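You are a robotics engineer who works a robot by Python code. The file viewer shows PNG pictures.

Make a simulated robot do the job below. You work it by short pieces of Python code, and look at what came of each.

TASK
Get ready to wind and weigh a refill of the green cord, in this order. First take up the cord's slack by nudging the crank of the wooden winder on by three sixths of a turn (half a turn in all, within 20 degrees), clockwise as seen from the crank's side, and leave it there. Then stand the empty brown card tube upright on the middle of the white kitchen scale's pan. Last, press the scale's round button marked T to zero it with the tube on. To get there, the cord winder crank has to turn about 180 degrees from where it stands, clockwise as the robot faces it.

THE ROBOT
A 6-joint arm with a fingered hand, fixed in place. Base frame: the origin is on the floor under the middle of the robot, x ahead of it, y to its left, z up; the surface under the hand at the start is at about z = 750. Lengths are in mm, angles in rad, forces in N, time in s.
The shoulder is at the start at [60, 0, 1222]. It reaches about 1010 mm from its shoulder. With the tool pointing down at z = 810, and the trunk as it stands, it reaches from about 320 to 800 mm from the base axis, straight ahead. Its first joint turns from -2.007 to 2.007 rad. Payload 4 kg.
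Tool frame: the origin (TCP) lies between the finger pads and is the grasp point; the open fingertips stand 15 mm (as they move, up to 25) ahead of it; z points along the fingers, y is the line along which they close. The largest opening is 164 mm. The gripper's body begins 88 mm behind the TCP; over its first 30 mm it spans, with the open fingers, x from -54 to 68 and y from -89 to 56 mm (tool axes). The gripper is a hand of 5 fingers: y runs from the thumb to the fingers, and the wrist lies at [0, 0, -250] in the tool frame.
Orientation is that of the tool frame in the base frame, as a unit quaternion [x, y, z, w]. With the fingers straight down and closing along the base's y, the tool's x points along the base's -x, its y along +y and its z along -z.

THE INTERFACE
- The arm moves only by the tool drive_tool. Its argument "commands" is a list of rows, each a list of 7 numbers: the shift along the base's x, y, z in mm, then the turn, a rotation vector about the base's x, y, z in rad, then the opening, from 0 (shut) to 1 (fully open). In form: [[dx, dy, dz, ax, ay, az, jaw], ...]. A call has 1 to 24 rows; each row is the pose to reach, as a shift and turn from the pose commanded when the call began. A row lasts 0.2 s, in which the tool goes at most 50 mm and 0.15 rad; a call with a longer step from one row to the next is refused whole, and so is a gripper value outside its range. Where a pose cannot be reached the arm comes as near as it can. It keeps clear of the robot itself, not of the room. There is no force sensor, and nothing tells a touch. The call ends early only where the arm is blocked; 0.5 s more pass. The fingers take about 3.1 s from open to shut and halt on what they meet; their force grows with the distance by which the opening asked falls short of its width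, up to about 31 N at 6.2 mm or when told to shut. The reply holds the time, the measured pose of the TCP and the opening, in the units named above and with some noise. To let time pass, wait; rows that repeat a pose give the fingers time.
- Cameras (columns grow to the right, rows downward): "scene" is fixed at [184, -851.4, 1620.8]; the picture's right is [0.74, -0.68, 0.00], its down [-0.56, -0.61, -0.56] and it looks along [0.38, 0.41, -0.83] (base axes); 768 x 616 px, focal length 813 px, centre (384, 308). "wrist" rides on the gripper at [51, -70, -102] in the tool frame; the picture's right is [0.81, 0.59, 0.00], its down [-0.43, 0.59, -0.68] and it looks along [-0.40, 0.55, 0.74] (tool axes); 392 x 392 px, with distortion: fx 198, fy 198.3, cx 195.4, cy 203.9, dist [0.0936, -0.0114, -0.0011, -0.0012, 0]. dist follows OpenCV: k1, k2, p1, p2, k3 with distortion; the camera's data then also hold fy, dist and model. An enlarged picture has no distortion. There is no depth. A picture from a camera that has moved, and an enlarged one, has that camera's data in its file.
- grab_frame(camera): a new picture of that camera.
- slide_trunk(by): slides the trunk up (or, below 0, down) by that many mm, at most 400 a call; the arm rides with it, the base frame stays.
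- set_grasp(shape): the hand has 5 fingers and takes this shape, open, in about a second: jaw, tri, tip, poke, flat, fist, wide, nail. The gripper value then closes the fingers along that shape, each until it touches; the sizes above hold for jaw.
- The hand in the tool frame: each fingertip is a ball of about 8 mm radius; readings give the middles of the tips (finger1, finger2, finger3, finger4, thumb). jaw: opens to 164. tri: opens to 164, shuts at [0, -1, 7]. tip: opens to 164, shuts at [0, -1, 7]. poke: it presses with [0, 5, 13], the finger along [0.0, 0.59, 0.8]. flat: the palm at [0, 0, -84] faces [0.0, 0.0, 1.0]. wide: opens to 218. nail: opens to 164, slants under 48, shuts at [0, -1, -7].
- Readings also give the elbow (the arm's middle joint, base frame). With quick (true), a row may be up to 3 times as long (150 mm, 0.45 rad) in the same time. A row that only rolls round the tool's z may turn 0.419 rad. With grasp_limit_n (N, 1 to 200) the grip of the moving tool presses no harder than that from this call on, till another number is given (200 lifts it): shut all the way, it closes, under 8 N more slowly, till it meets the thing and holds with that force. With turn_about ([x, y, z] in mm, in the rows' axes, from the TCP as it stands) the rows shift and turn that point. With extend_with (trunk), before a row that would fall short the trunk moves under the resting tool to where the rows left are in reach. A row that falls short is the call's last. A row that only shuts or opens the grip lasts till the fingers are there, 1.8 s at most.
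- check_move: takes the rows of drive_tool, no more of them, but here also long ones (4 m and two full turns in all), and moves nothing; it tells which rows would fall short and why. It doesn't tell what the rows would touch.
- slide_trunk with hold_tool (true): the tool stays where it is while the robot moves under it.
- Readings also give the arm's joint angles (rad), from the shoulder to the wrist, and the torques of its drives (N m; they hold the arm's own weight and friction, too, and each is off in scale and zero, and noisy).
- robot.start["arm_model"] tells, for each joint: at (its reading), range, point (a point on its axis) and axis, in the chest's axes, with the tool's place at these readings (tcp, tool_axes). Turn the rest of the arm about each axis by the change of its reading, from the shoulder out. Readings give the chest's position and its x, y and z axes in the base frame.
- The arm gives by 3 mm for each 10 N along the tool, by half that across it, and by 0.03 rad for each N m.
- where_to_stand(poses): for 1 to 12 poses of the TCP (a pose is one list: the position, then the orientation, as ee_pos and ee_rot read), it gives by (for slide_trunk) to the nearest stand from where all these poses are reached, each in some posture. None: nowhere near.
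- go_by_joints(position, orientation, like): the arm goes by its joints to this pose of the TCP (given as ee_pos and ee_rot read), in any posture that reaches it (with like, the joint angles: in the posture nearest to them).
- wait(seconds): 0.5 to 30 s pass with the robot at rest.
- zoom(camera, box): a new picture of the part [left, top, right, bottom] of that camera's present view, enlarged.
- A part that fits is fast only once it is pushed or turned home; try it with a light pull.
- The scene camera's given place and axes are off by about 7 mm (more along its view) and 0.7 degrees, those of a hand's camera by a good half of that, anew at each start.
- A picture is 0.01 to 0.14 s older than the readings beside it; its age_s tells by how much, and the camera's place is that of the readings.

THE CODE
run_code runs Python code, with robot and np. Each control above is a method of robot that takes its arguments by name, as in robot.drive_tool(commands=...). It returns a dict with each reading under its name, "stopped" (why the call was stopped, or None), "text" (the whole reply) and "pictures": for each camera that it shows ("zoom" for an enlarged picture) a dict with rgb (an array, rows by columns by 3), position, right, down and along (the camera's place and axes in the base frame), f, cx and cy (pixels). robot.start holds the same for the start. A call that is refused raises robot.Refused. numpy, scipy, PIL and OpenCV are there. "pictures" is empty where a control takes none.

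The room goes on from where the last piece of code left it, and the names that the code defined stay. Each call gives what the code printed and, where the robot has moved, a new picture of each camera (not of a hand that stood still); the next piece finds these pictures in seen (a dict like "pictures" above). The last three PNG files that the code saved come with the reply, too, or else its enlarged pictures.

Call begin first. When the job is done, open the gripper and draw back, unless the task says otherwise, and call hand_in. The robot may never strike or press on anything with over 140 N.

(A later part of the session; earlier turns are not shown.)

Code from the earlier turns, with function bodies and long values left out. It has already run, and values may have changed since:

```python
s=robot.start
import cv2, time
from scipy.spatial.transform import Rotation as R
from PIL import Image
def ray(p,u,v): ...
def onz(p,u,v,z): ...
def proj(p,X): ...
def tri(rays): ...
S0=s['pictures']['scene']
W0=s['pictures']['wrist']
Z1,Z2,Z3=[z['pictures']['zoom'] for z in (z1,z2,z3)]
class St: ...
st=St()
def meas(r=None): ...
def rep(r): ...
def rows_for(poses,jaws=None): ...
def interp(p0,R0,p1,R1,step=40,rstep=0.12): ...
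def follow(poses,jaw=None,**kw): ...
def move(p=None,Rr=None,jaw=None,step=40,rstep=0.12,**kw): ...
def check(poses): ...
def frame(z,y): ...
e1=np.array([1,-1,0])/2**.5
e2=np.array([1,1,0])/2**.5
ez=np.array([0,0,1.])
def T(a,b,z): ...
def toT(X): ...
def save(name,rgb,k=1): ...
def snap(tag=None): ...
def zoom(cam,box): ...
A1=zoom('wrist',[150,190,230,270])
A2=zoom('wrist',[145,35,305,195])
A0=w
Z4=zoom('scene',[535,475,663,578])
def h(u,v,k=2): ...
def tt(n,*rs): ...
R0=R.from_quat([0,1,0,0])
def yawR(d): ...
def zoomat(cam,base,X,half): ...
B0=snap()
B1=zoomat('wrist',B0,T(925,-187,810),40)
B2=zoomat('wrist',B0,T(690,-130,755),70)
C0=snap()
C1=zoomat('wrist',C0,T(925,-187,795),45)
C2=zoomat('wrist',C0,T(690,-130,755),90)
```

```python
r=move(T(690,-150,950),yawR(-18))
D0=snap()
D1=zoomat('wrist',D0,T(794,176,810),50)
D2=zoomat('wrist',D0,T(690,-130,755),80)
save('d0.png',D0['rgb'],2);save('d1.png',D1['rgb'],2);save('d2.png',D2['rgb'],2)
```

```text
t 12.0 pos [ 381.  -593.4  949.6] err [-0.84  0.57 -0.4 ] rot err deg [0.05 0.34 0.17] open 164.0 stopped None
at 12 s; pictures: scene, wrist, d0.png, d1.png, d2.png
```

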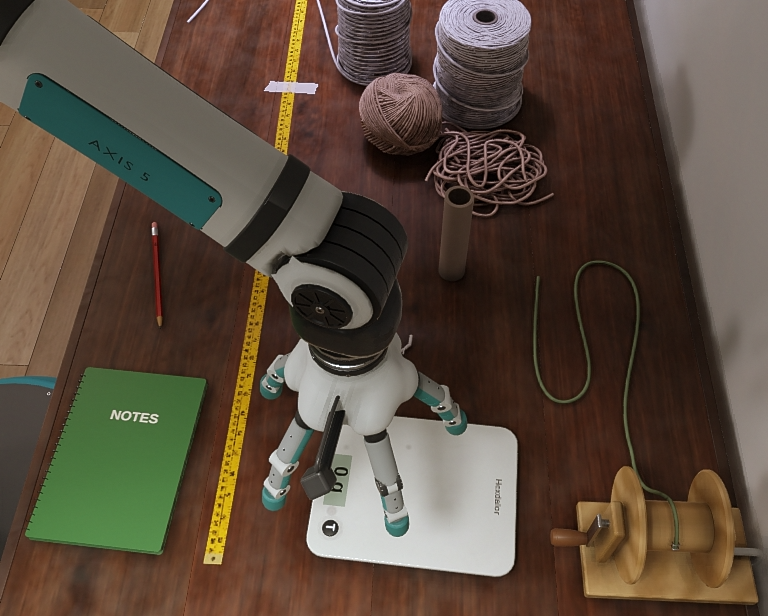

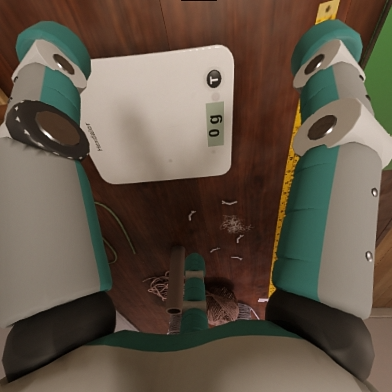

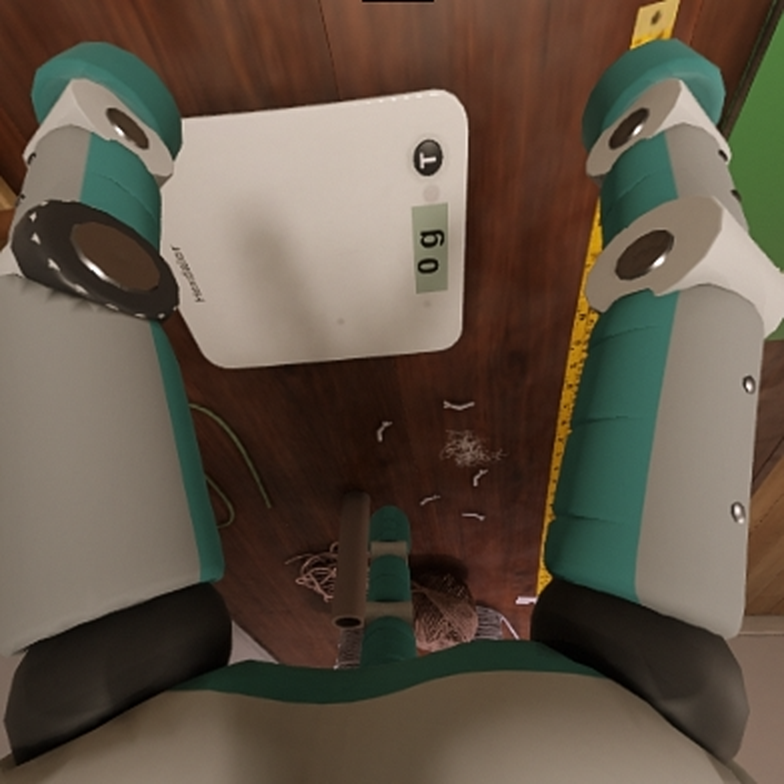

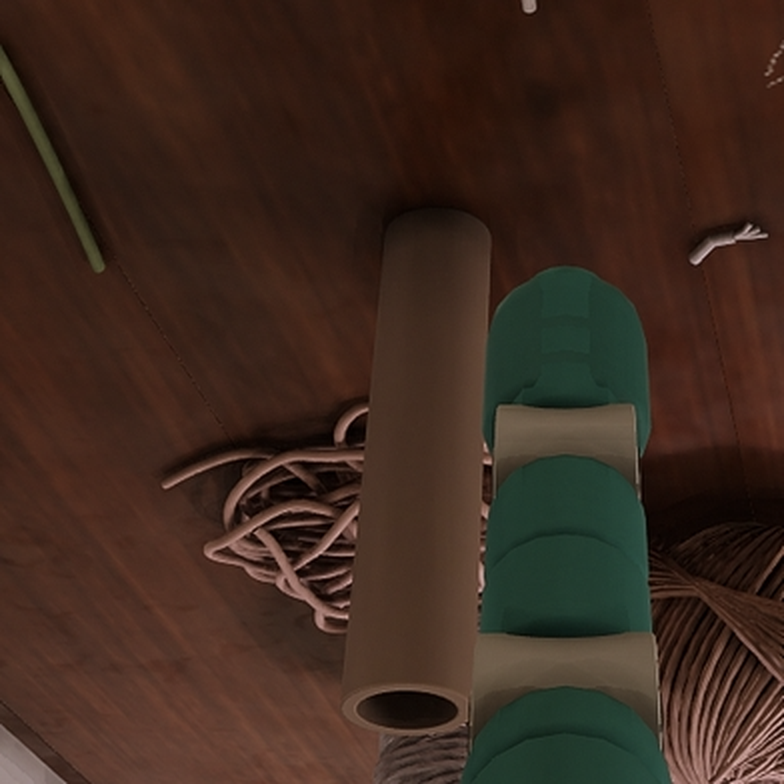

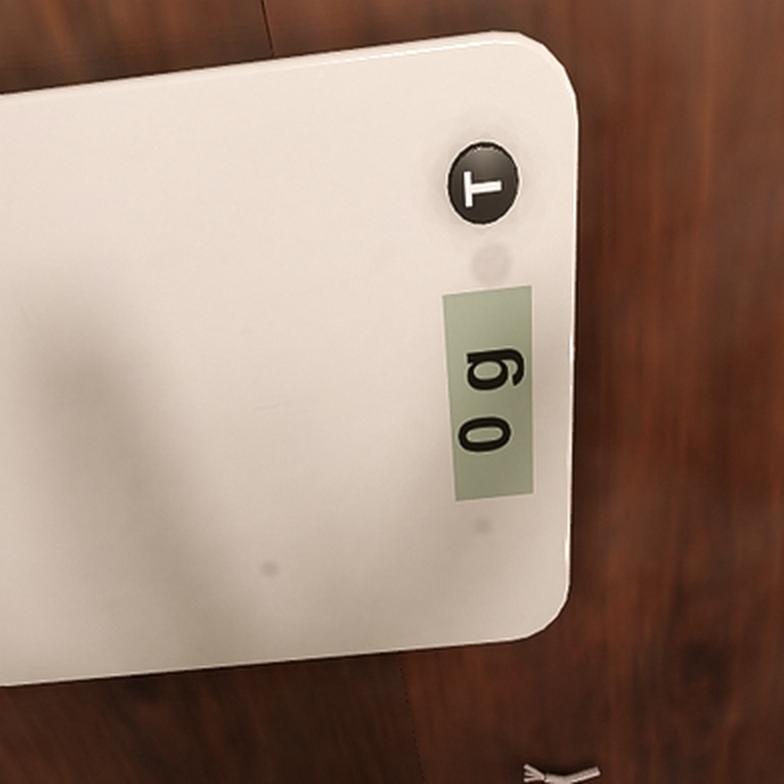

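```python
from scipy.optimize import least_squares
OBS=[]  # (name, pic, cam, viewid, uv)
def ob(pic,cam,view,k,**pts):
    for n,uv in pts.items(): OBS.append((n,pic,cam,view,h(*uv,k)))
ob(A1,'w','A',2,armtop=(370,404),knob=(370,107),post=(371,487))
ob(Z4,'s','S',1,armtop=(388,272),knob=(102,372),post=(500,258))
ob(B1,'w','B',2,armtop=(409,511),knob=(277,262),post=(466,574))
ob(C1,'w','C',2,knob=(379,255))
ob(A2,'w','A',2,T=(209,166),spot=(493,434),l1=(297,124),l2=(502,139),l3=(484,232),l4=(290,217))
ob(Z2,'s','S',1,T=(124,425),spot=(364,177),l1=(101,352),l2=(127,196),l3=(192,203),l4=(169,360))
ob(B2,'w','B',2,T=(211,464),spot=(583,392),l1=(214,388),l2=(313,247),l3=(383,300),l4=(282,436))
ob(C2,'w','C',2,T=(146,241),spot=(584,563),l1=(265,163),l2=(574,146),l3=(555,289),l4=(272,303))
ob(D2,'w','D',2,T=(483,183),spot=(269,569),l1=(531,285),l2=(533,493),l3=(456,501),l4=(442,295))
ob(D1,'w','D',2,tubetop=(407,709),cordend=(99,268),pinkend=(165,486))
ob(Z3,'s','S',1,tubetop=(359,161),cordend=(707,514))
ob(S0,'s','S',1,pinkend=(553,194),tapehole=(213,557))
ob(W0,'w','W',1,T=(120,48),tapehole=(191,40))
ob(D0,'w','D',2,tapehole=(656,18))
def corr(p,x,dv=None):
    M=np.c_[p['right'],p['down'],p['along']]
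    U,_,Vt=np.linalg.svd(M);M=U@Vt
    pos=np.array(p['position'])+M@x[:3]
    M=M@R.from_rotvec(x[3:6]).as_matrix()
    if dv is not None:
        pos=pos+dv[:3]; M=R.from_rotvec(dv[3:6]).as_matrix()@M
    q=dict(p);q.update(position=pos,right=M[:,0],down=M[:,1],along=M[:,2]);return q
def BA(extra=None):
    global XW,XS,PT
    names=sorted({o[0] for o in OBS}); views=sorted({o[3] for o in OBS if o[2]=='w'})
    P0=[tri([ray(o[1],*o[4]) for o in OBS if o[0]==n])[0] for n in names]
    x0=np.r_[np.zeros(12+6*len(views)),np.ravel(P0)]
    def res(x,show=False):
        xw,xs=x[:6],x[6:12];dv=x[12:12+6*len(views)].reshape(-1,6);P=x[12+6*len(views):].reshape(-1,3)
        out=[xw[:3]/3,xw[3:]/0.005,xs[:3]/np.array([5,5,8]),xs[3:]/0.008,(dv[:,:3]/0.5).ravel(),(dv[:,3:]/0.0015).ravel()]
        for n,pic,cam,view,uv in OBS:
            q=corr(pic,xw,dv[views.index(view)]) if cam=='w' else corr(pic,xs)
            X=P[names.index(n)]
            e=proj(q,X)[0]-uv
            dist=np.linalg.norm(X-q['position'])
            sig=np.hypot(0.7,(0.8 if n in('post','armtop','knob','tapehole','pinkend','cordend') else 0.2)*pic['f']/dist)
            if show: print(n,view,e,round(sig,1))
            out.append(e/sig)
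        if extra: out.append(extra(xw,xs,dict(zip(names,P))))
        return np.concatenate(out)
    sol=least_squares(res,x0,x_scale='jac',loss='soft_l1')
    XW,XS=sol.x[:6],sol.x[6:12];PT=dict(zip(names,sol.x[12+6*len(views):].reshape(-1,3)))
    cov=np.linalg.inv(sol.jac.T@sol.jac);sd=np.sqrt(np.diag(cov))
    print('cost',sol.cost,'wrist',XW[:3],np.degrees(XW[3:]),'sd',sd[:3],np.degrees(sd[3:6]));print('scene',XS[:3],np.degrees(XS[3:]))
    for i,n in enumerate(names): print(n,toT(PT[n]),sd[12+6*len(views)+3*i:][:3])
    return sol,res
def flat(xw,xs,P):
    z=np.array([P[n][2] for n in('l1','l2','l3','l4','spot')]);return (z-z.mean())/0.3
sol,res=BA(flat); res(sol.x,True);
```

```text
cost 9.988250178490818 wrist [ 0.61 -0.15 -1.7 ] [ 0.16 -0.01  0.52] sd [1.02 2.26 2.52] [0.2  0.17 0.23]
scene [-1.82  1.74  8.16] [ 0.4  -0.28 -0.17]
T [ 657.29 -179.3   768.26] [0.59 0.56 3.52]
armtop [ 924.54 -185.18  842.26] [1.24 1.4  3.63]
cordend [901.2  178.1  748.66] [4.18 2.4  5.23]
knob [ 887.5  -185.09  788.03] [1.06 1.18 3.67]
l1 [ 647.24 -153.57  768.24] [0.59 0.57 3.5 ]
l2 [651.36 -94.22 768.28] [0.61 0.62 3.5 ]
l3 [675.   -95.68 768.21] [0.58 0.57 3.5 ]
l4 [ 670.95 -155.2   768.21] [0.55 0.53 3.5 ]
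pinkend [930.2  325.28 749.37] [6.27 3.71 5.88]
post [ 940.62 -185.32  851.84] [1.29 1.46 3.61]
spot [737.41 -82.6  768.2 ] [0.62 0.58 3.5 ]
tapehole [ 534.4  -211.07  750.95] [1.18 1.73 4.76]
tubetop [786.42 183.37 893.49] [2.43 2.1  3.89]
armtop A [0.33 0.11] 2.0
knob A [ 0.44 -0.16] 1.9
post A [ 0.22 -0.21] 2.0
armtop S [-1.52  1.54] 4.7
knob S [-0.43  0.52] 4.4
post S [0.03 0.27] 4.7
armtop B [0.62 0.3 ] 1.9
knob B [ 0.21 -0.16] 1.8
post B [0.02 0.24] 1.9
knob C [-0.46  0.49] 2.2
T A [-0.04 -0.07] 0.8
spot A [ 0.26 -0.19] 0.7
l1 A [ 0.1  -0.02] 0.8
l2 A [-0.44  0.19] 0.8
l3 A [-0.22 -0.21] 0.8
l4 A [-0.12  0.56] 0.8
T S [-0.17  0.04] 0.9
spot S [ 0.21 -0.04] 0.9
l1 S [0.53 0.16] 0.9
l2 S [0.35 0.18] 0.9
l3 S [-0.24 -0.26] 0.9
l4 S [-0.53 -0.31] 0.9
T B [ 0.18 -0.11] 0.8
spot B [-0.26  0.23] 0.8
l1 B [-0.04  0.16] 0.8
l2 B [-0.53 -0.72] 0.8
l3 B [0.26 0.35] 0.8
l4 B [ 0.28 -0.29] 0.8
T C [-0.08  0.52] 0.8
spot C [0.12 0.01] 0.8
l1 C [ 0.06 -0.26] 0.8
l2 C [ 0.15 -0.18] 0.8
l3 C [ 0.05 -0.21] 0.8
l4 C [-0.23  0.17] 0.8
T D [ 0.34 -0.04] 0.8
spot D [-0.05 -0.14] 0.8
l1 D [0.18 0.01] 0.8
l2 D [-0.45  0.12] 0.8
l3 D [-0.47  0.02] 0.8
l4 D [ 0.19 -0.19] 0.8
tubetop D [0.03 0.01] 0.8
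cordend D [-0.23 -0.16] 1.3
pinkend D [-0.24 -0.13] 1.1
tubetop S [0.03 0.01] 1.0
cordend S [-0.36 -0.39] 2.7
pinkend S [-0.22 -0.18] 0.9
tapehole S [0.26 0.62] 1.0
T W [0.19 0.31] 0.7
tapehole W [ 0.07 -1.03] 0.8
tapehole D [0.49 1.47] 0.8
at 12 s; pictures: none, as the robot has not moved
```

```python
cw=lambda p:corr(p,XW); cs=lambda p:corr(p,XS)
def ona(p,u,v,a):
    o,d=ray(p,u,v); return o+d*(a-o@e1)/(d@e1)
print('axle (scene, b=-185.2):')
def onb(p,u,v,b):
    o,d=ray(p,u,v); return o+d*(b-o@e2)/(d@e2)
for n,uv in dict(axle=(423,289),axle_in=(445,290),knobroot=(314,381),knobwide=(133,373),knobend=(102,372)).items(): print(n,toT(onb(cs(Z4),*uv,-185.2)))
for n,uv in dict(a=(156,250),b=(181,543),c=(733,567),d=(672,268)).items(): print('base',n,toT(onz(cs(Z1),*uv,762)))
print('base front', toT(onz(cw(A1),*h(180,160),762)),toT(onz(cw(A1),*h(578,155),762)), toT(onz(cw(A1),*h(180,122),750)),toT(onz(cw(A1),*h(575,118),750)))
# knob dia
o=cs(Z4)['position'];print('knob dia',108/Z4['f']*((PT['knob']-o)@Z4['along']), 'root',74/Z4['f']*((PT['knob']-o)@Z4['along']))
# flange outline
fa=[(127,480),(160,380),(250,308),(520,318),(590,385),(621,480),(590,580),(175,605),(260,660),(330,676)]
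for a in (950,955):
    P=np.array([toT(ona(cw(A1),*h(*uv),a)) for uv in fa])[:,1:]
    f=least_squares(lambda x:np.linalg.norm(P-x[:2],axis=1)-x[2],[-185,834,55]);print(a,f.x,f.fun)
for n,uv in dict(a=(120,62),b=(45,505),c=(688,578),d=(703,118)).items(): print('scale',n,toT(onz(cs(Z2),*uv,768)))
print('table end',toT(onz(cw(A1),*h(42,520),750)),toT(onz(cw(A0),*h(215,100),750)))
def draw(p,pts,name,k=1,col=(0,255,255)):
    im=cv2.resize(np.asarray(p['rgb'],np.uint8),None,fx=k,fy=k,interpolation=cv2.INTER_CUBIC)
    for u,v in proj(p,np.array(pts)):
        cv2.circle(im,(int(round((u+.5)*k-.5)),int(round((v+.5)*k-.5))),1,col,-1)
    Image.fromarray(im).save(name)
def circ(a,b,z,r,n=40): return [T(a,b+r*np.sin(t),z+r*np.cos(t)) for t in np.linspace(0,2*np.pi,n,endpoint=False)]
pts=circ(893,-185.1,788,9)+circ(922,-185.1,788,6)+circ(936,-185.2,833.5,4,16)+circ(952,-185.2,833.5,55,80)
draw(cs(Z4),pts,'o1.png');draw(cw(A1),pts,'o2.png',2);draw(cw(B1),pts,'o3.png',2)
```

```text
axle (scene, b=-185.2):
axle [ 931.83 -185.2   835.96]
axle_in [ 935.41 -185.2   835.96]
knobroot [ 923.63 -185.2   788.97]
knobwide [ 892.74 -185.2   788.83]
knobend [ 887.47 -185.2   788.62]
base a [ 923.95 -136.3   762.  ]
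base b [ 923.47 -232.89  762.  ]
base c [1096.23 -232.19  762.  ]
base d [1096.29 -134.57  762.  ]
base front [ 926.92 -233.37  762.  ] [ 926.57 -135.72  762.  ] [ 925.17 -234.31  750.  ] [ 925.15 -135.82  750.  ]
knob dia 18.638002725535777 root 12.770483348978217
950 [-185.3   837.3    55.59] [-0.59  0.46  0.7  -0.39 -0.88  0.08  1.19 -0.14 -0.11 -0.31]
955 [-185.53  833.38   56.39] [-0.6   0.46  0.71 -0.39 -0.89  0.08  1.21 -0.14 -0.11 -0.32]
scale a [643.99 -39.82 768.  ]
scale b [ 632.88 -208.09  768.  ]
scale c [ 849.73 -222.42  768.  ]
scale d [862.44 -52.95 768.  ]
table end [1088.29 -292.5   750.  ] [ 639.65 -288.91  750.  ]
at 12 s; pictures: o1.png, o2.png, o3.png
```

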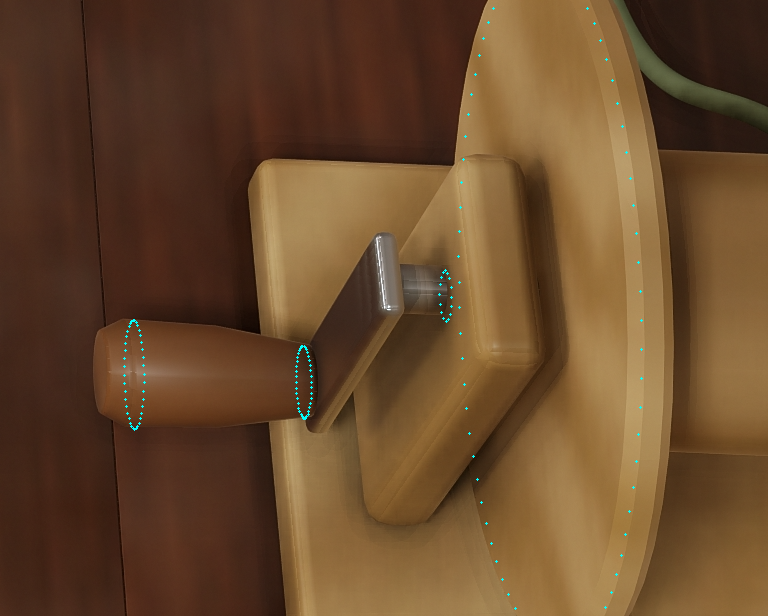

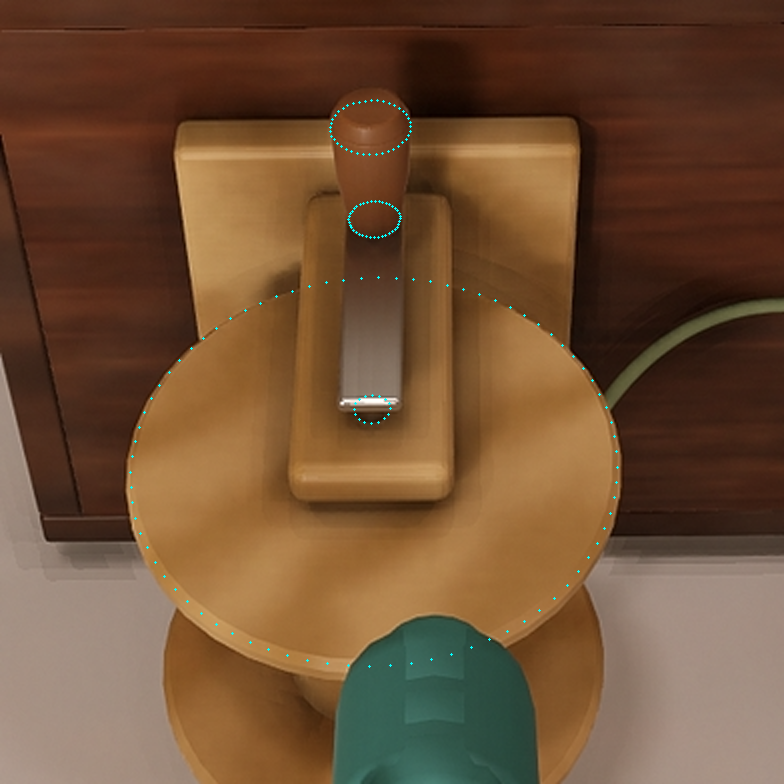

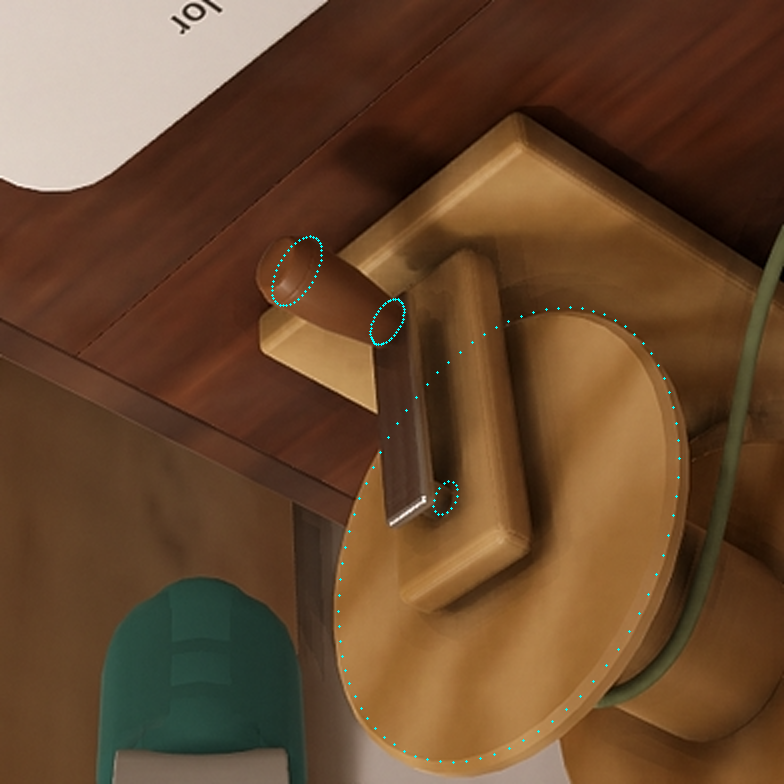

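```python
r=move(T(690,-100,980),yawR(-45))
r=robot.set_grasp(shape='poke'); print(r['text']); st.last=r
```

```text
t 13.1 pos [ 418.1 -557.3  979. ] err [ 0.91  1.31 -1.  ] rot err deg [-0.27  0.24 -0.18] open 164.0 stopped None
t: 14.7
ee_pos: [417.6, -557.8, 979.0]
ee_rot: [0.382, 0.924, -0.002, -0.001]
opening: 0.0
shape: poke
fingertips: [[22.8, -7.7, -29.0], [14.4, 20.5, -30.1], [-14.4, 20.4, -30.0], [-24.0, -8.7, -27.5], [0.2, 4.0, 4.0]]
joint angles: [0.998, 0.887, 0.0, 1.251, -0.007, 1.002, -1.782]
joint torques: [0.42, -27.93, -0.8, -10.11, -0.32, -0.03, 0.17]
elbow: [219.0, -253.5, 1414.5]
trunk travel left (down, up): [-750.0, 240.0]
chest position: [0.6, -1.4, 1221.4]
chest axes: [[1.0, 0.0, -0.001], [0.0, 1.0, 0.0014], [0.001, -0.0014, 1.0]]
at 15 s; pictures: scene, wrist
```

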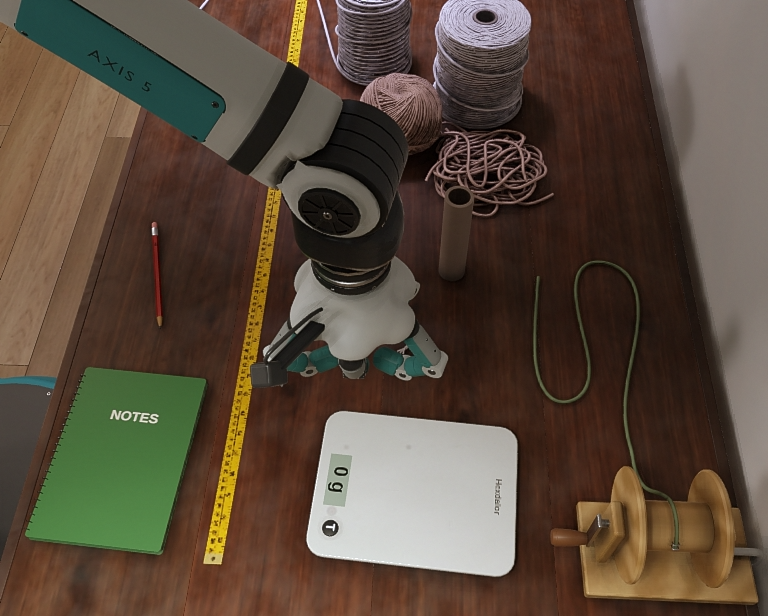

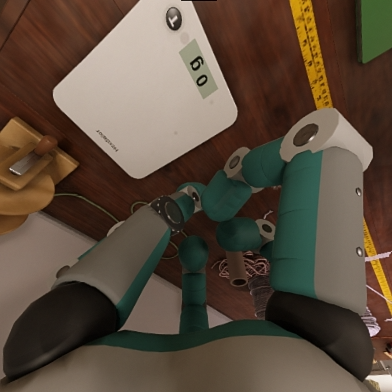

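```python
TIP=np.array([0.2,4.0,4.0])
def tilt(deg,yaw=0):
    t=np.radians(deg); return R.from_euler('z',yaw,degrees=True)*frame(e1*np.cos(t)-ez*np.sin(t),e1*np.sin(t)+ez*np.cos(t))
Rc=tilt(47)
AB,AZ,RC=-185.2,835.5,47.0
def arc(phi,a=902,rad=RC): # phi in deg clockwise from the bottom, seen from the crank side
    t=np.radians(phi); return T(a,AB+rad*np.sin(t),AZ-rad*np.cos(t))
def tcp(tip,Rr): return tip-Rr.apply(TIP)
poses=[list(tcp(arc(p),Rc))+list(Rc.as_quat()) for p in (-35,0,60,120,160)]
print(robot.where_to_stand(poses=[[float(x) for x in p] for p in poses])['text'])
print(s['arm_model']['range'])
```

```text
by: None
[[-1.95477, 1.95477], [-0.31416, 2.70526], [0.0, 0.0], [0.03491, 2.56563], [-2.86234, 2.86234], [-1.41372, 1.41372], [-3.00197, 3.00197]]
at 15 s; pictures: scene, wrist
```

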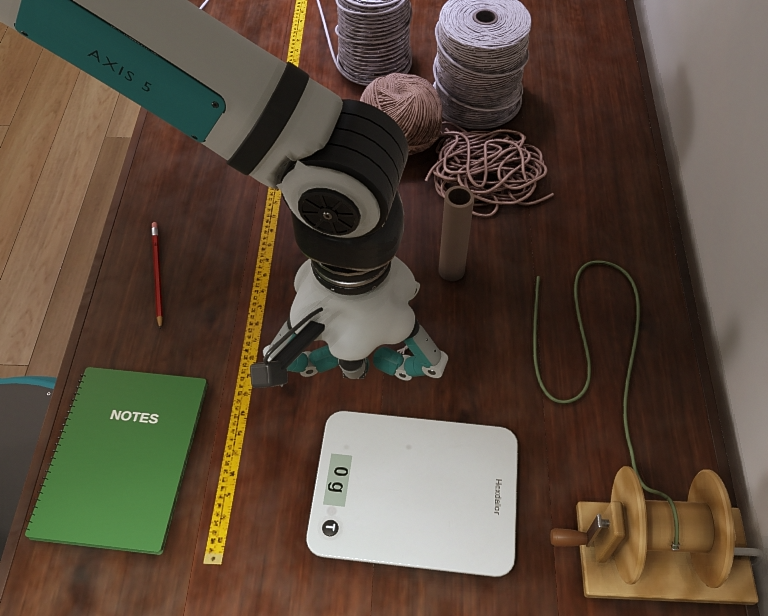

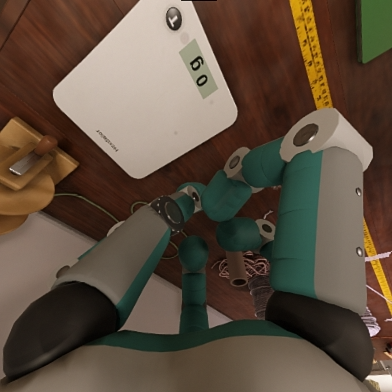

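```python
def wts(ps): return robot.where_to_stand(poses=[[float(x) for x in list(p)+list(Rr.as_quat())] for p,Rr in ps])['text']
print('here',wts([(st.p,st.R)]))
for tl,yw in ((47,0),(47,-10),(47,-20),(40,0),(40,-15),(30,0)):
    Rr=tilt(tl,yw)
    print(tl,yw,[wts([(tcp(arc(p),Rr),Rr)]) for p in (-35,60,160)])
check([(T(800,-190,900),Rc),(tcp(arc(160),Rc),Rc),(tcp(arc(-35),Rc),Rc)])
```

```text
here by: 0.0
47 0 ['by: None', 'by: -200.0', 'by: -100.0']
47 -10 ['by: -200.0', 'by: -200.0', 'by: -100.0']
47 -20 ['by: -200.0', 'by: -200.0', 'by: -100.0']
40 0 ['by: -200.0', 'by: -200.0', 'by: -100.0']
40 -15 ['by: -200.0', 'by: -200.0', 'by: -100.0']
30 0 ['by: -300.0', 'by: -200.0', 'by: -200.0']
would fall short: row 3 (row 3: the arm is stretched; short by 13.0 mm and 0.0 rad; the last pose is in reach with the trunk moved by -50.0 mm; with extend_with the robot looks for a place from which the rows are in reach)
fingertips at the last pose, as now bent (base frame): [[481.0, -749.0, 813.0], [489.0, -768.0, 833.0], [468.0, -790.0, 833.0], [448.0, -782.0, 812.0], [487.0, -787.0, 797.0]]
at 15 s; pictures: scene, wrist
```

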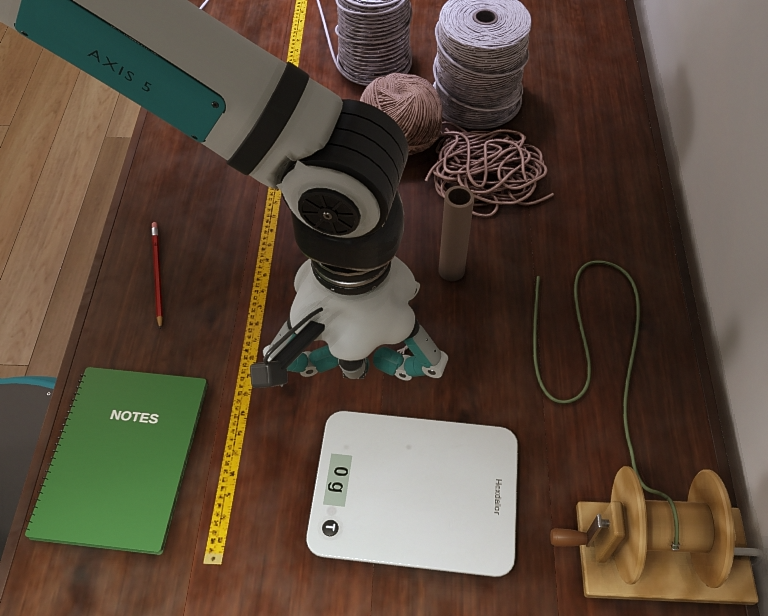

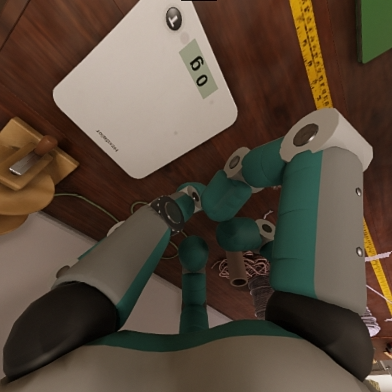

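```python
Rc=tilt(46)
ps=interp(st.p,st.R,T(780,-150,950),Rc)
c=check(ps)
r=follow(ps); print(r['joint angles'])
r=robot.slide_trunk(by=-200,hold_tool=True); print(r['text']); rep(r)
```

```text
every row is in reach
fingertips at the last pose, as now bent (base frame): [[443.0, -622.0, 965.0], [451.0, -642.0, 986.0], [430.0, -663.0, 986.0], [410.0, -656.0, 965.0], [449.0, -661.0, 950.0]]
t 18.2 pos [ 444.4 -656.5  951.1] err [-1.08  1.11  1.1 ] rot err deg [0.07 0.45 0.24] open 0.0 stopped None
[1.115, 0.894, 0.0, 1.536, 1.681, 0.227, -1.929]
t: 21.9
ee_pos: [444.4, -656.4, 951.5]
ee_rot: [0.856, 0.357, 0.142, 0.345]
opening: 0.0
shape: poke
fingertips: [[25.8, -8.2, -32.5], [16.1, 21.4, -32.2], [-16.0, 21.8, -32.5], [-25.9, -8.5, -30.7], [0.7, -0.3, 5.4]]
joint angles: [1.115, 0.567, 0.0, 1.52, 0.637, 0.386, -0.848]
joint torques: [0.06, -23.54, -0.7, -10.92, 0.15, -0.53, 0.11]
elbow: [156.2, -199.5, 1297.1]
trunk travel left (down, up): [-550.0, 440.0]
chest position: [0.3, -1.7, 1021.1]
chest axes: [[1.0, 0.0, -0.0007], [0.0, 1.0, 0.0012], [0.0007, -0.0012, 1.0]]
t 21.9 pos [ 444.4 -656.4  951.5] err [-1.08  1.21  1.5 ] rot err deg [-0.01  0.25  0.2 ] open 0.0 stopped None
at 22 s; pictures: scene, wrist
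```

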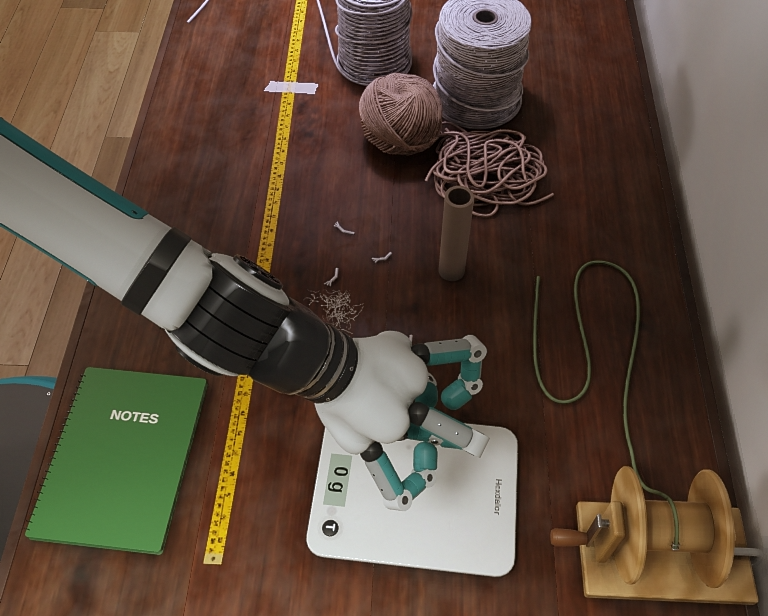

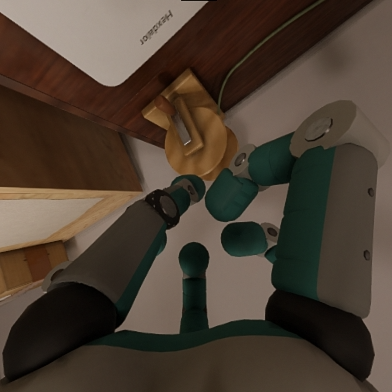

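```python
r=robot.set_grasp(shape='flat'); st.last=r
def tiltroll(deg,roll=144,yaw=0): return tilt(deg,yaw)*R.from_euler('z',roll,degrees=True)
Rf=tiltroll(12)
print('cam dir',toT(Rf.apply([51,-70,-102])))
ps=interp(st.p,st.R,T(770,-170,950),tiltroll(30,72))+interp(T(770,-170,950),tiltroll(30,72),T(770,-185,930),Rf)
check(ps[:24])
r=follow(ps); print(r['text'])
```

```text
cam dir [-81.76  -0.11 105.92]
every row is in reach
fingertips at the last pose, as now bent (base frame): [[413.0, -699.0, 944.0], [404.0, -701.0, 918.0], [417.0, -682.0, 901.0], [437.0, -666.0, 914.0], [393.0, -675.0, 912.0]]
t 28.0 pos [ 412.1 -674.2  929.9] err [-1.56  1.09 -0.1 ] rot err deg [ 0.07  0.13 -0.  ] open 0.1 stopped None
t: 28.0
ee_pos: [412.1, -674.2, 929.9]
ee_rot: [0.505, -0.591, 0.626, -0.049]
opening: 0.1
shape: flat
fingertips: [[25.1, -3.7, 16.3], [14.1, 21.5, 15.0], [-13.1, 21.6, 15.1], [-25.7, -2.3, 14.9], [-0.5, 26.2, -10.0]]
joint angles: [1.227, 0.667, 0.0, 1.803, 2.501, 0.775, -0.239]
joint torques: [0.08, -24.5, -0.8, -9.39, 0.23, 0.77, 0.12]
elbow: [146.7, -234.1, 1276.3]
joints allow a turn about the tool's z of: [3.142, -2.793]
trunk travel left (down, up): [-550.0, 440.0]
chest position: [0.1, -1.9, 1021.1]
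chest axes: [[1.0, 0.0, -0.0005], [0.0, 1.0, 0.0013], [0.0005, -0.0013, 1.0]]
at 28 s; pictures: scene, wrist
```

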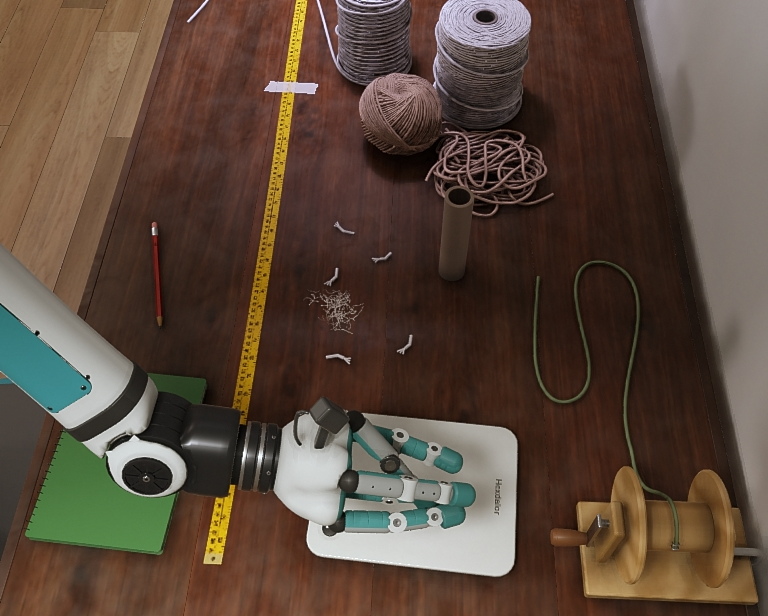

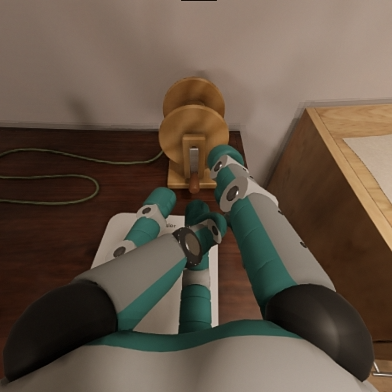

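```python
r=robot.set_grasp(shape='jaw'); st.last=r
Rf=tiltroll(6)
r=move(T(780,-195,925),Rf,jaw=1.0); print(r['text'])
def tips(r=None):
    r=r or st.last; p,Rm=meas(r); return p+Rm.apply(np.array(r['fingertips']))
print(np.array([toT(x) for x in tips()]))
E0=snap(); Sx=robot.grab_frame(camera='scene')['pictures']['scene']
E1=zoomat('wrist',cw(E0),tips()[2],40)
E2=zoomat('scene',cs(Sx),tips()[2]+[-20,20,30],110)
def ball(c,r,p,n=36):
    d=c-p['position'];d/=np.linalg.norm(d);u=np.cross(d,[0.3,0.2,1]);u/=np.linalg.norm(u);v=np.cross(d,u)
    return [c+r*(u*np.cos(t)+v*np.sin(t)) for t in np.linspace(0,2*np.pi,n,endpoint=False)]
draw(cw(E1),ball(tips()[2],8,cw(E1)),'e1.png',2)
draw(cs(E2),sum([ball(t,8,cs(E2)) for t in tips()],[]),'e2.png')
```

```text
t 29.6 pos [ 413.7 -688.2  923.6] err [ 0.04  1.23 -1.4 ] rot err deg [-0.2  -0.27  0.18] open 162.9 stopped None
t: 29.6
ee_pos: [413.7, -688.2, 923.6]
ee_rot: [0.482, -0.563, 0.669, -0.054]
opening: 162.9
shape: jaw
fingertips: [[85.0, -27.6, 7.2], [52.8, 73.0, 6.9], [-53.2, 72.7, 7.1], [-86.1, -28.6, 6.1], [-0.8, -89.4, 6.4]]
joint angles: [1.237, 0.75, 0.0, 1.754, 2.557, 0.913, -0.291]
joint torques: [0.13, -25.64, -0.84, -8.69, 0.26, 0.89, 0.16]
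elbow: [148.1, -254.2, 1254.8]
joints allow a turn about the tool's z of: [3.316, -2.618]
trunk travel left (down, up): [-550.0, 440.0]
chest position: [0.2, -2.2, 1021.1]
chest axes: [[1.0, 0.0, -0.0005], [0.0, 1.0, 0.0016], [0.0005, -0.0016, 1.0]]
[[ 793.63 -246.66  994.78]
 [ 783.52 -279.69  894.96]
 [ 777.32 -193.73  833.25]
 [ 782.25 -107.6   895.73]
 [ 792.47 -140.92  994.51]]
at 30 s; pictures: scene, wrist, e1.png, e2.png
```

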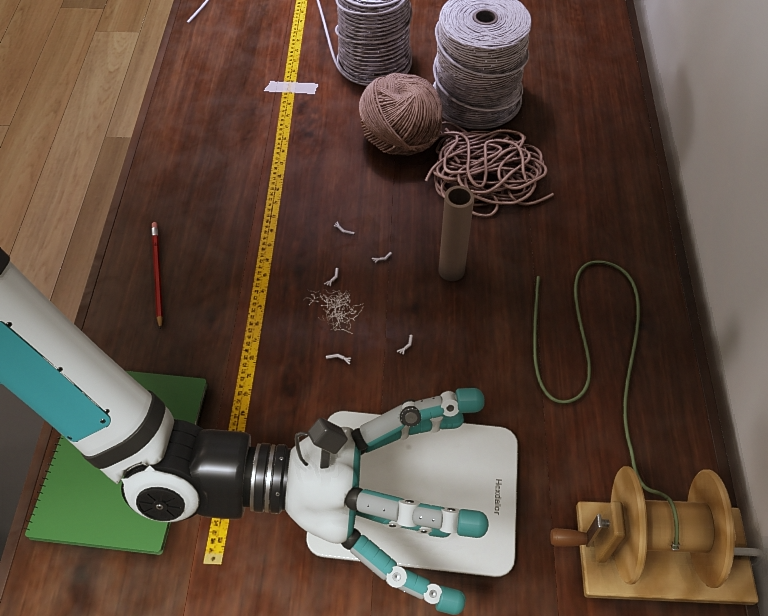

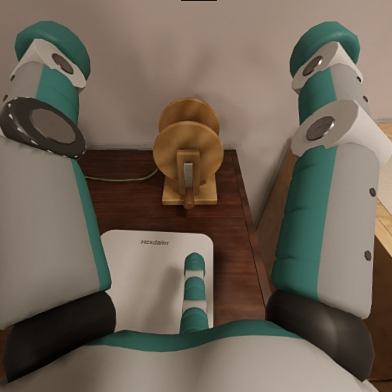

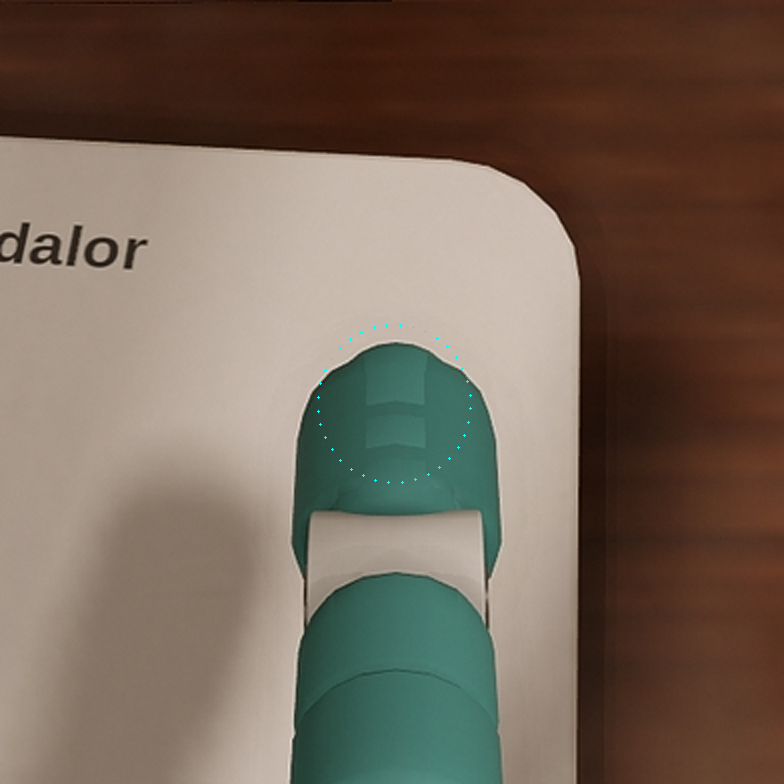

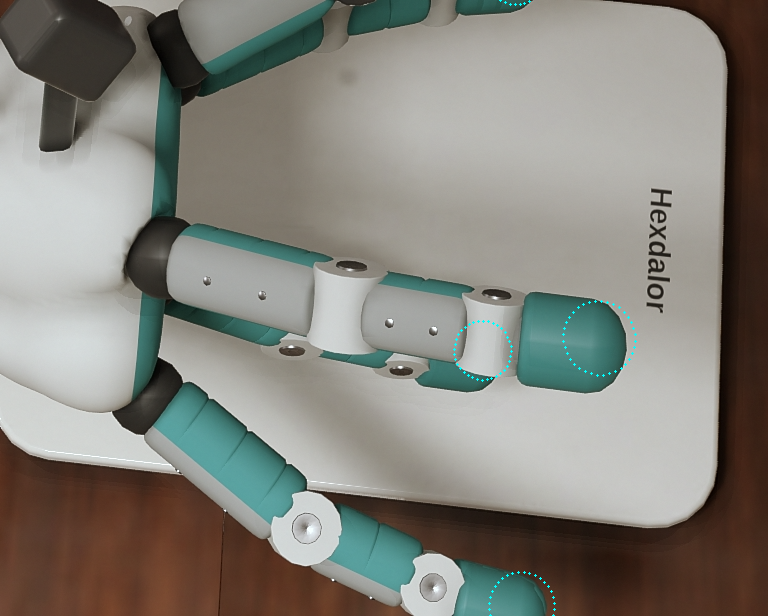

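```python
print('cabinet foot',toT(onz(cw(A0),*h(275,360),0)))
print('cabinet top edge if z=800..900',[toT(onz(cw(B0),*h(300,533),z)) for z in (800,850,900)],[toT(onz(cw(E0),380,130,z)) for z in (800,850,900)])
TIP=np.array([-53.0,73.0,7.0])
path=[(tcp(arc(-42,a=865),Rf),Rf),(tcp(arc(-42),Rf),Rf)]+[(tcp(arc(p),Rf),Rf) for p in range(-30,161,10)]
check(path)
r=move(tcp(arc(-42,a=868)+[0,0,20],Rf),Rf,step=20)
r=move(tcp(arc(-42,a=868),Rf),Rf,step=10)
print(toT(tips()[2]),toT(arc(-42,a=868)),r['joint angles'])
def look(phi=0,tag='f'):
    global Wn,Sn,Wz,Sz
    Wn=snap(); Sn=robot.grab_frame(camera='scene')['pictures']['scene']
    Wz=zoomat('wrist',cw(Wn),T(905,AB,AZ-10),75)
    Sz=zoom('scene',[500,450,700,610])
    k=toT(arc(phi))
    pts=circ(893,k[1],k[2],9.3,24)
    draw(cw(Wz),pts+ball(tips()[2],8,cw(Wz),24),tag+'w.png',2)
    draw(cs(Sz),pts+ball(tips()[2],8,cs(Sz),24),tag+'s.png')
look(0)
```

```text
cabinet foot [1392.95 -558.88    0.  ]
cabinet top edge if z=800..900 [array([ 885.58, -414.77,  800.  ]), array([ 848.68, -334.99,  850.  ]), array([ 811.78, -255.21,  900.  ])] [array([1076.26, -567.45,  800.  ]), array([ 988.06, -484.11,  850.  ]), array([ 899.86, -400.77,  900.  ])]
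every row is in reach
fingertips at the last pose, as now bent (base frame): [[492.0, -805.0, 1042.0], [461.0, -821.0, 942.0], [518.0, -756.0, 880.0], [583.0, -699.0, 942.0], [566.0, -729.0, 1042.0]]
t 31.1 pos [ 461.8 -766.2  911.1] err [-0.54  2.49  0.08] rot err deg [-0.2  -0.27  0.18] open 162.9 stopped None
t 32.0 pos [ 460.6 -765.1  890.7] err [-1.74  3.59 -0.32] rot err deg [-0.18 -0.19  0.05] open 162.9 stopped None
[ 864.76 -214.99  800.36] [ 868.   -216.65  800.57] [1.206, 1.004, 0.0, 1.361, 2.527, 0.785, -0.209]
at 32 s; pictures: scene, wrist, fw.png, fs.png
```

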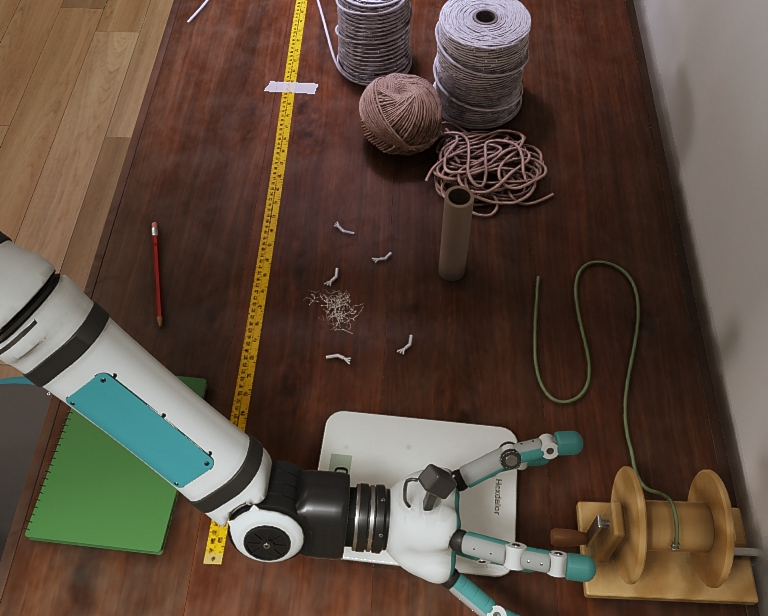

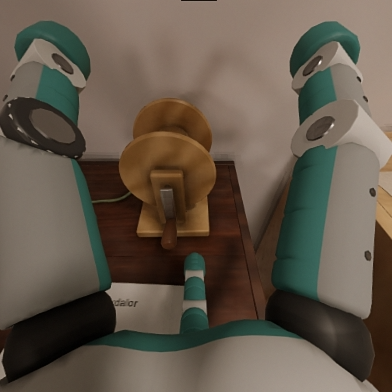

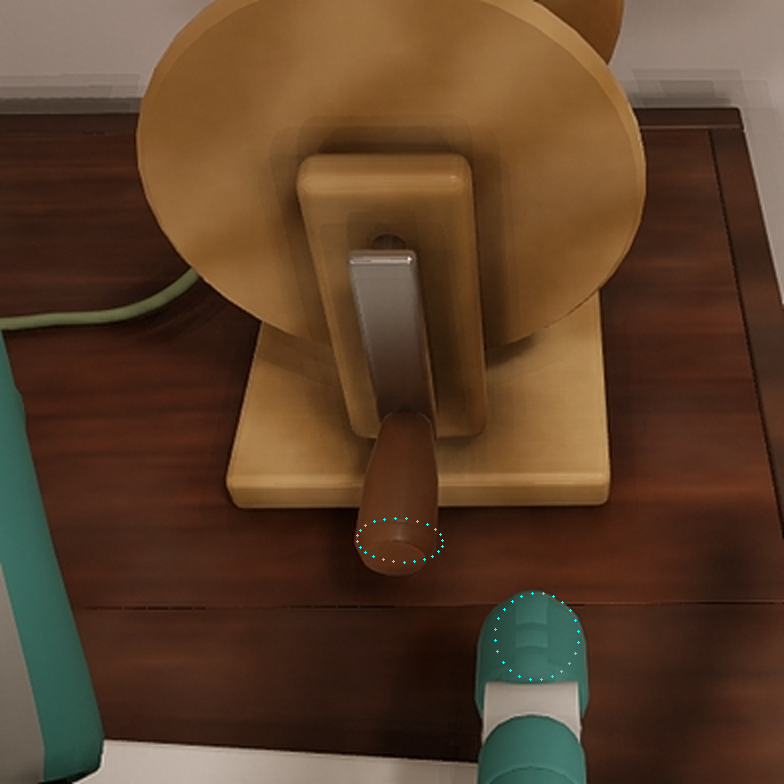

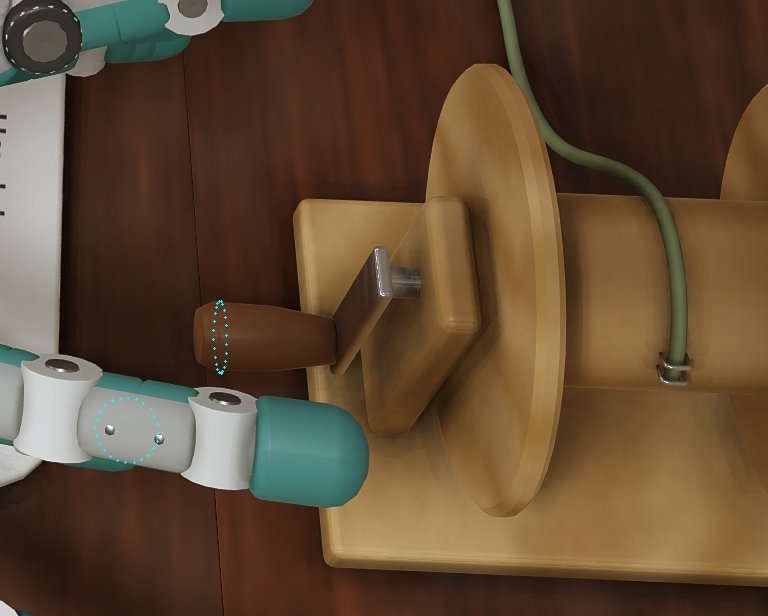

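```python
AA=905
r=move(tcp(arc(-42,a=AA),Rf),Rf,step=8)
print(toT(tips()[2]))
def sweep(p0,p1,dphi=4):
    n=int(np.ceil(abs(p1-p0)/dphi))
    r=follow([(tcp(arc(p,a=AA),Rf),Rf) for p in np.linspace(p0,p1,n+1)[1:]])
    t=toT(tips()[2]); print('tip',t,'phi',np.degrees(np.arctan2(t[1]-AB,AZ-t[2])),'rad',np.hypot(t[1]-AB,AZ-t[2]),r['fingertips'][2],r['joint torques'])
sweep(-42,-10)
look(14,'f')
```

```text
t 33.4 pos [ 487.3 -793.5  890.9] err [-1.2   1.35 -0.12] rot err deg [-0.2  -0.27  0.18] open 162.9 stopped None
[ 903.82 -216.14  800.55]
t 35.5 pos [ 504.3 -775.8  880.6] err [-0.67  2.58  0.94] rot err deg [-0.2  -0.27  0.18] open 163.2 stopped None
tip [ 903.07 -191.53  790.72] phi -8.048344531158063 rad 45.2227931729081 [-53.0, 72.3, 6.8] [0.11, -29.72, -1.01, -10.67, 0.15, 0.78, 0.22]
at 35 s; pictures: scene, wrist, fw.png, fs.png
```

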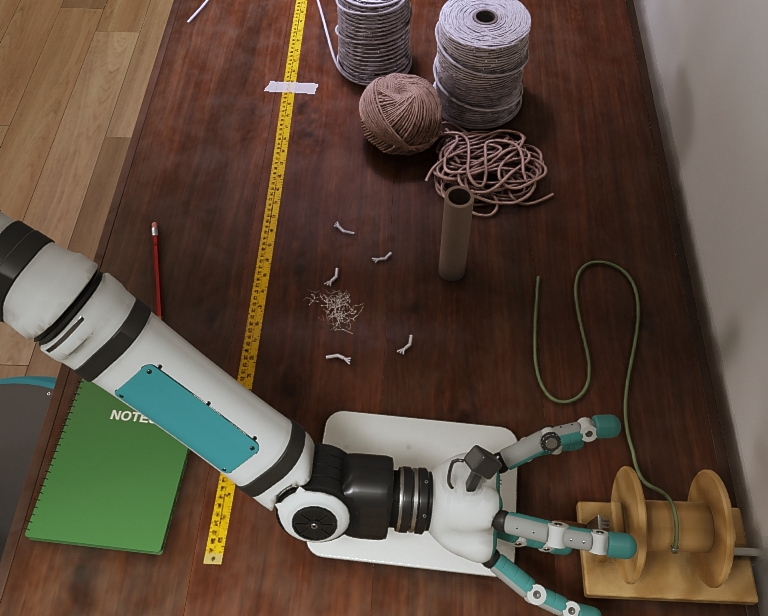

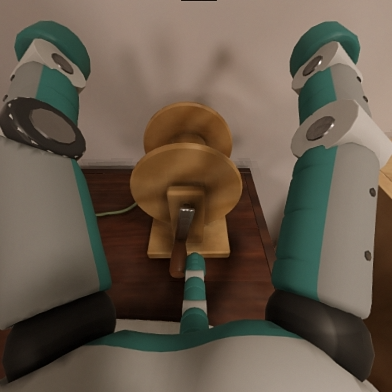

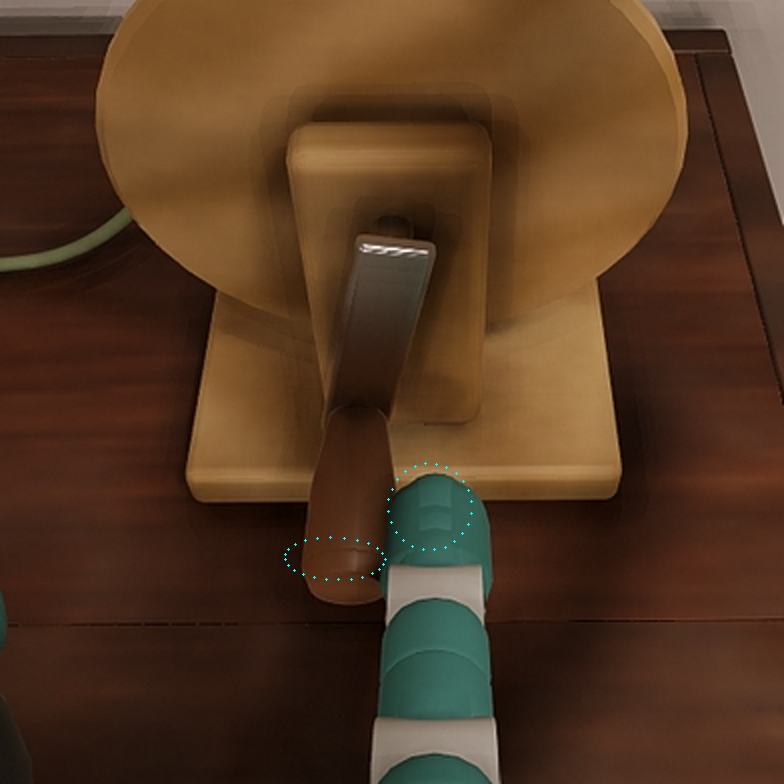

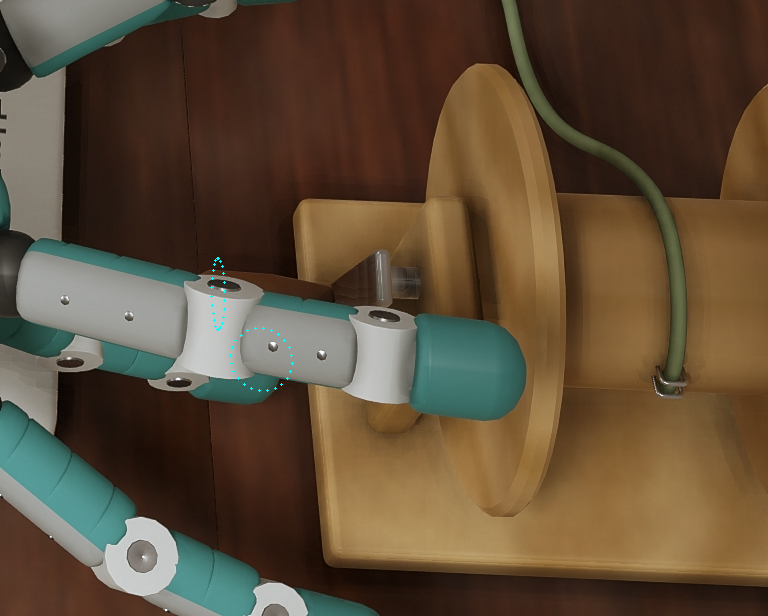

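```python
sweep(-10,40)
look(60,'f')
```

```text
t 38.6 pos [ 531.9 -749.1  890. ] err [-0.2   2.15  0.06] rot err deg [-0.06 -0.13  0.19] open 163.2 stopped None
tip [ 903.71 -152.78  799.22] phi 41.77962409944517 rad 48.65218110790375 [-53.8, 72.8, 7.2] [0.38, -30.39, -0.95, -10.91, 0.0, 0.91, 0.24]
at 39 s; pictures: scene, wrist, fw.png, fs.png
```

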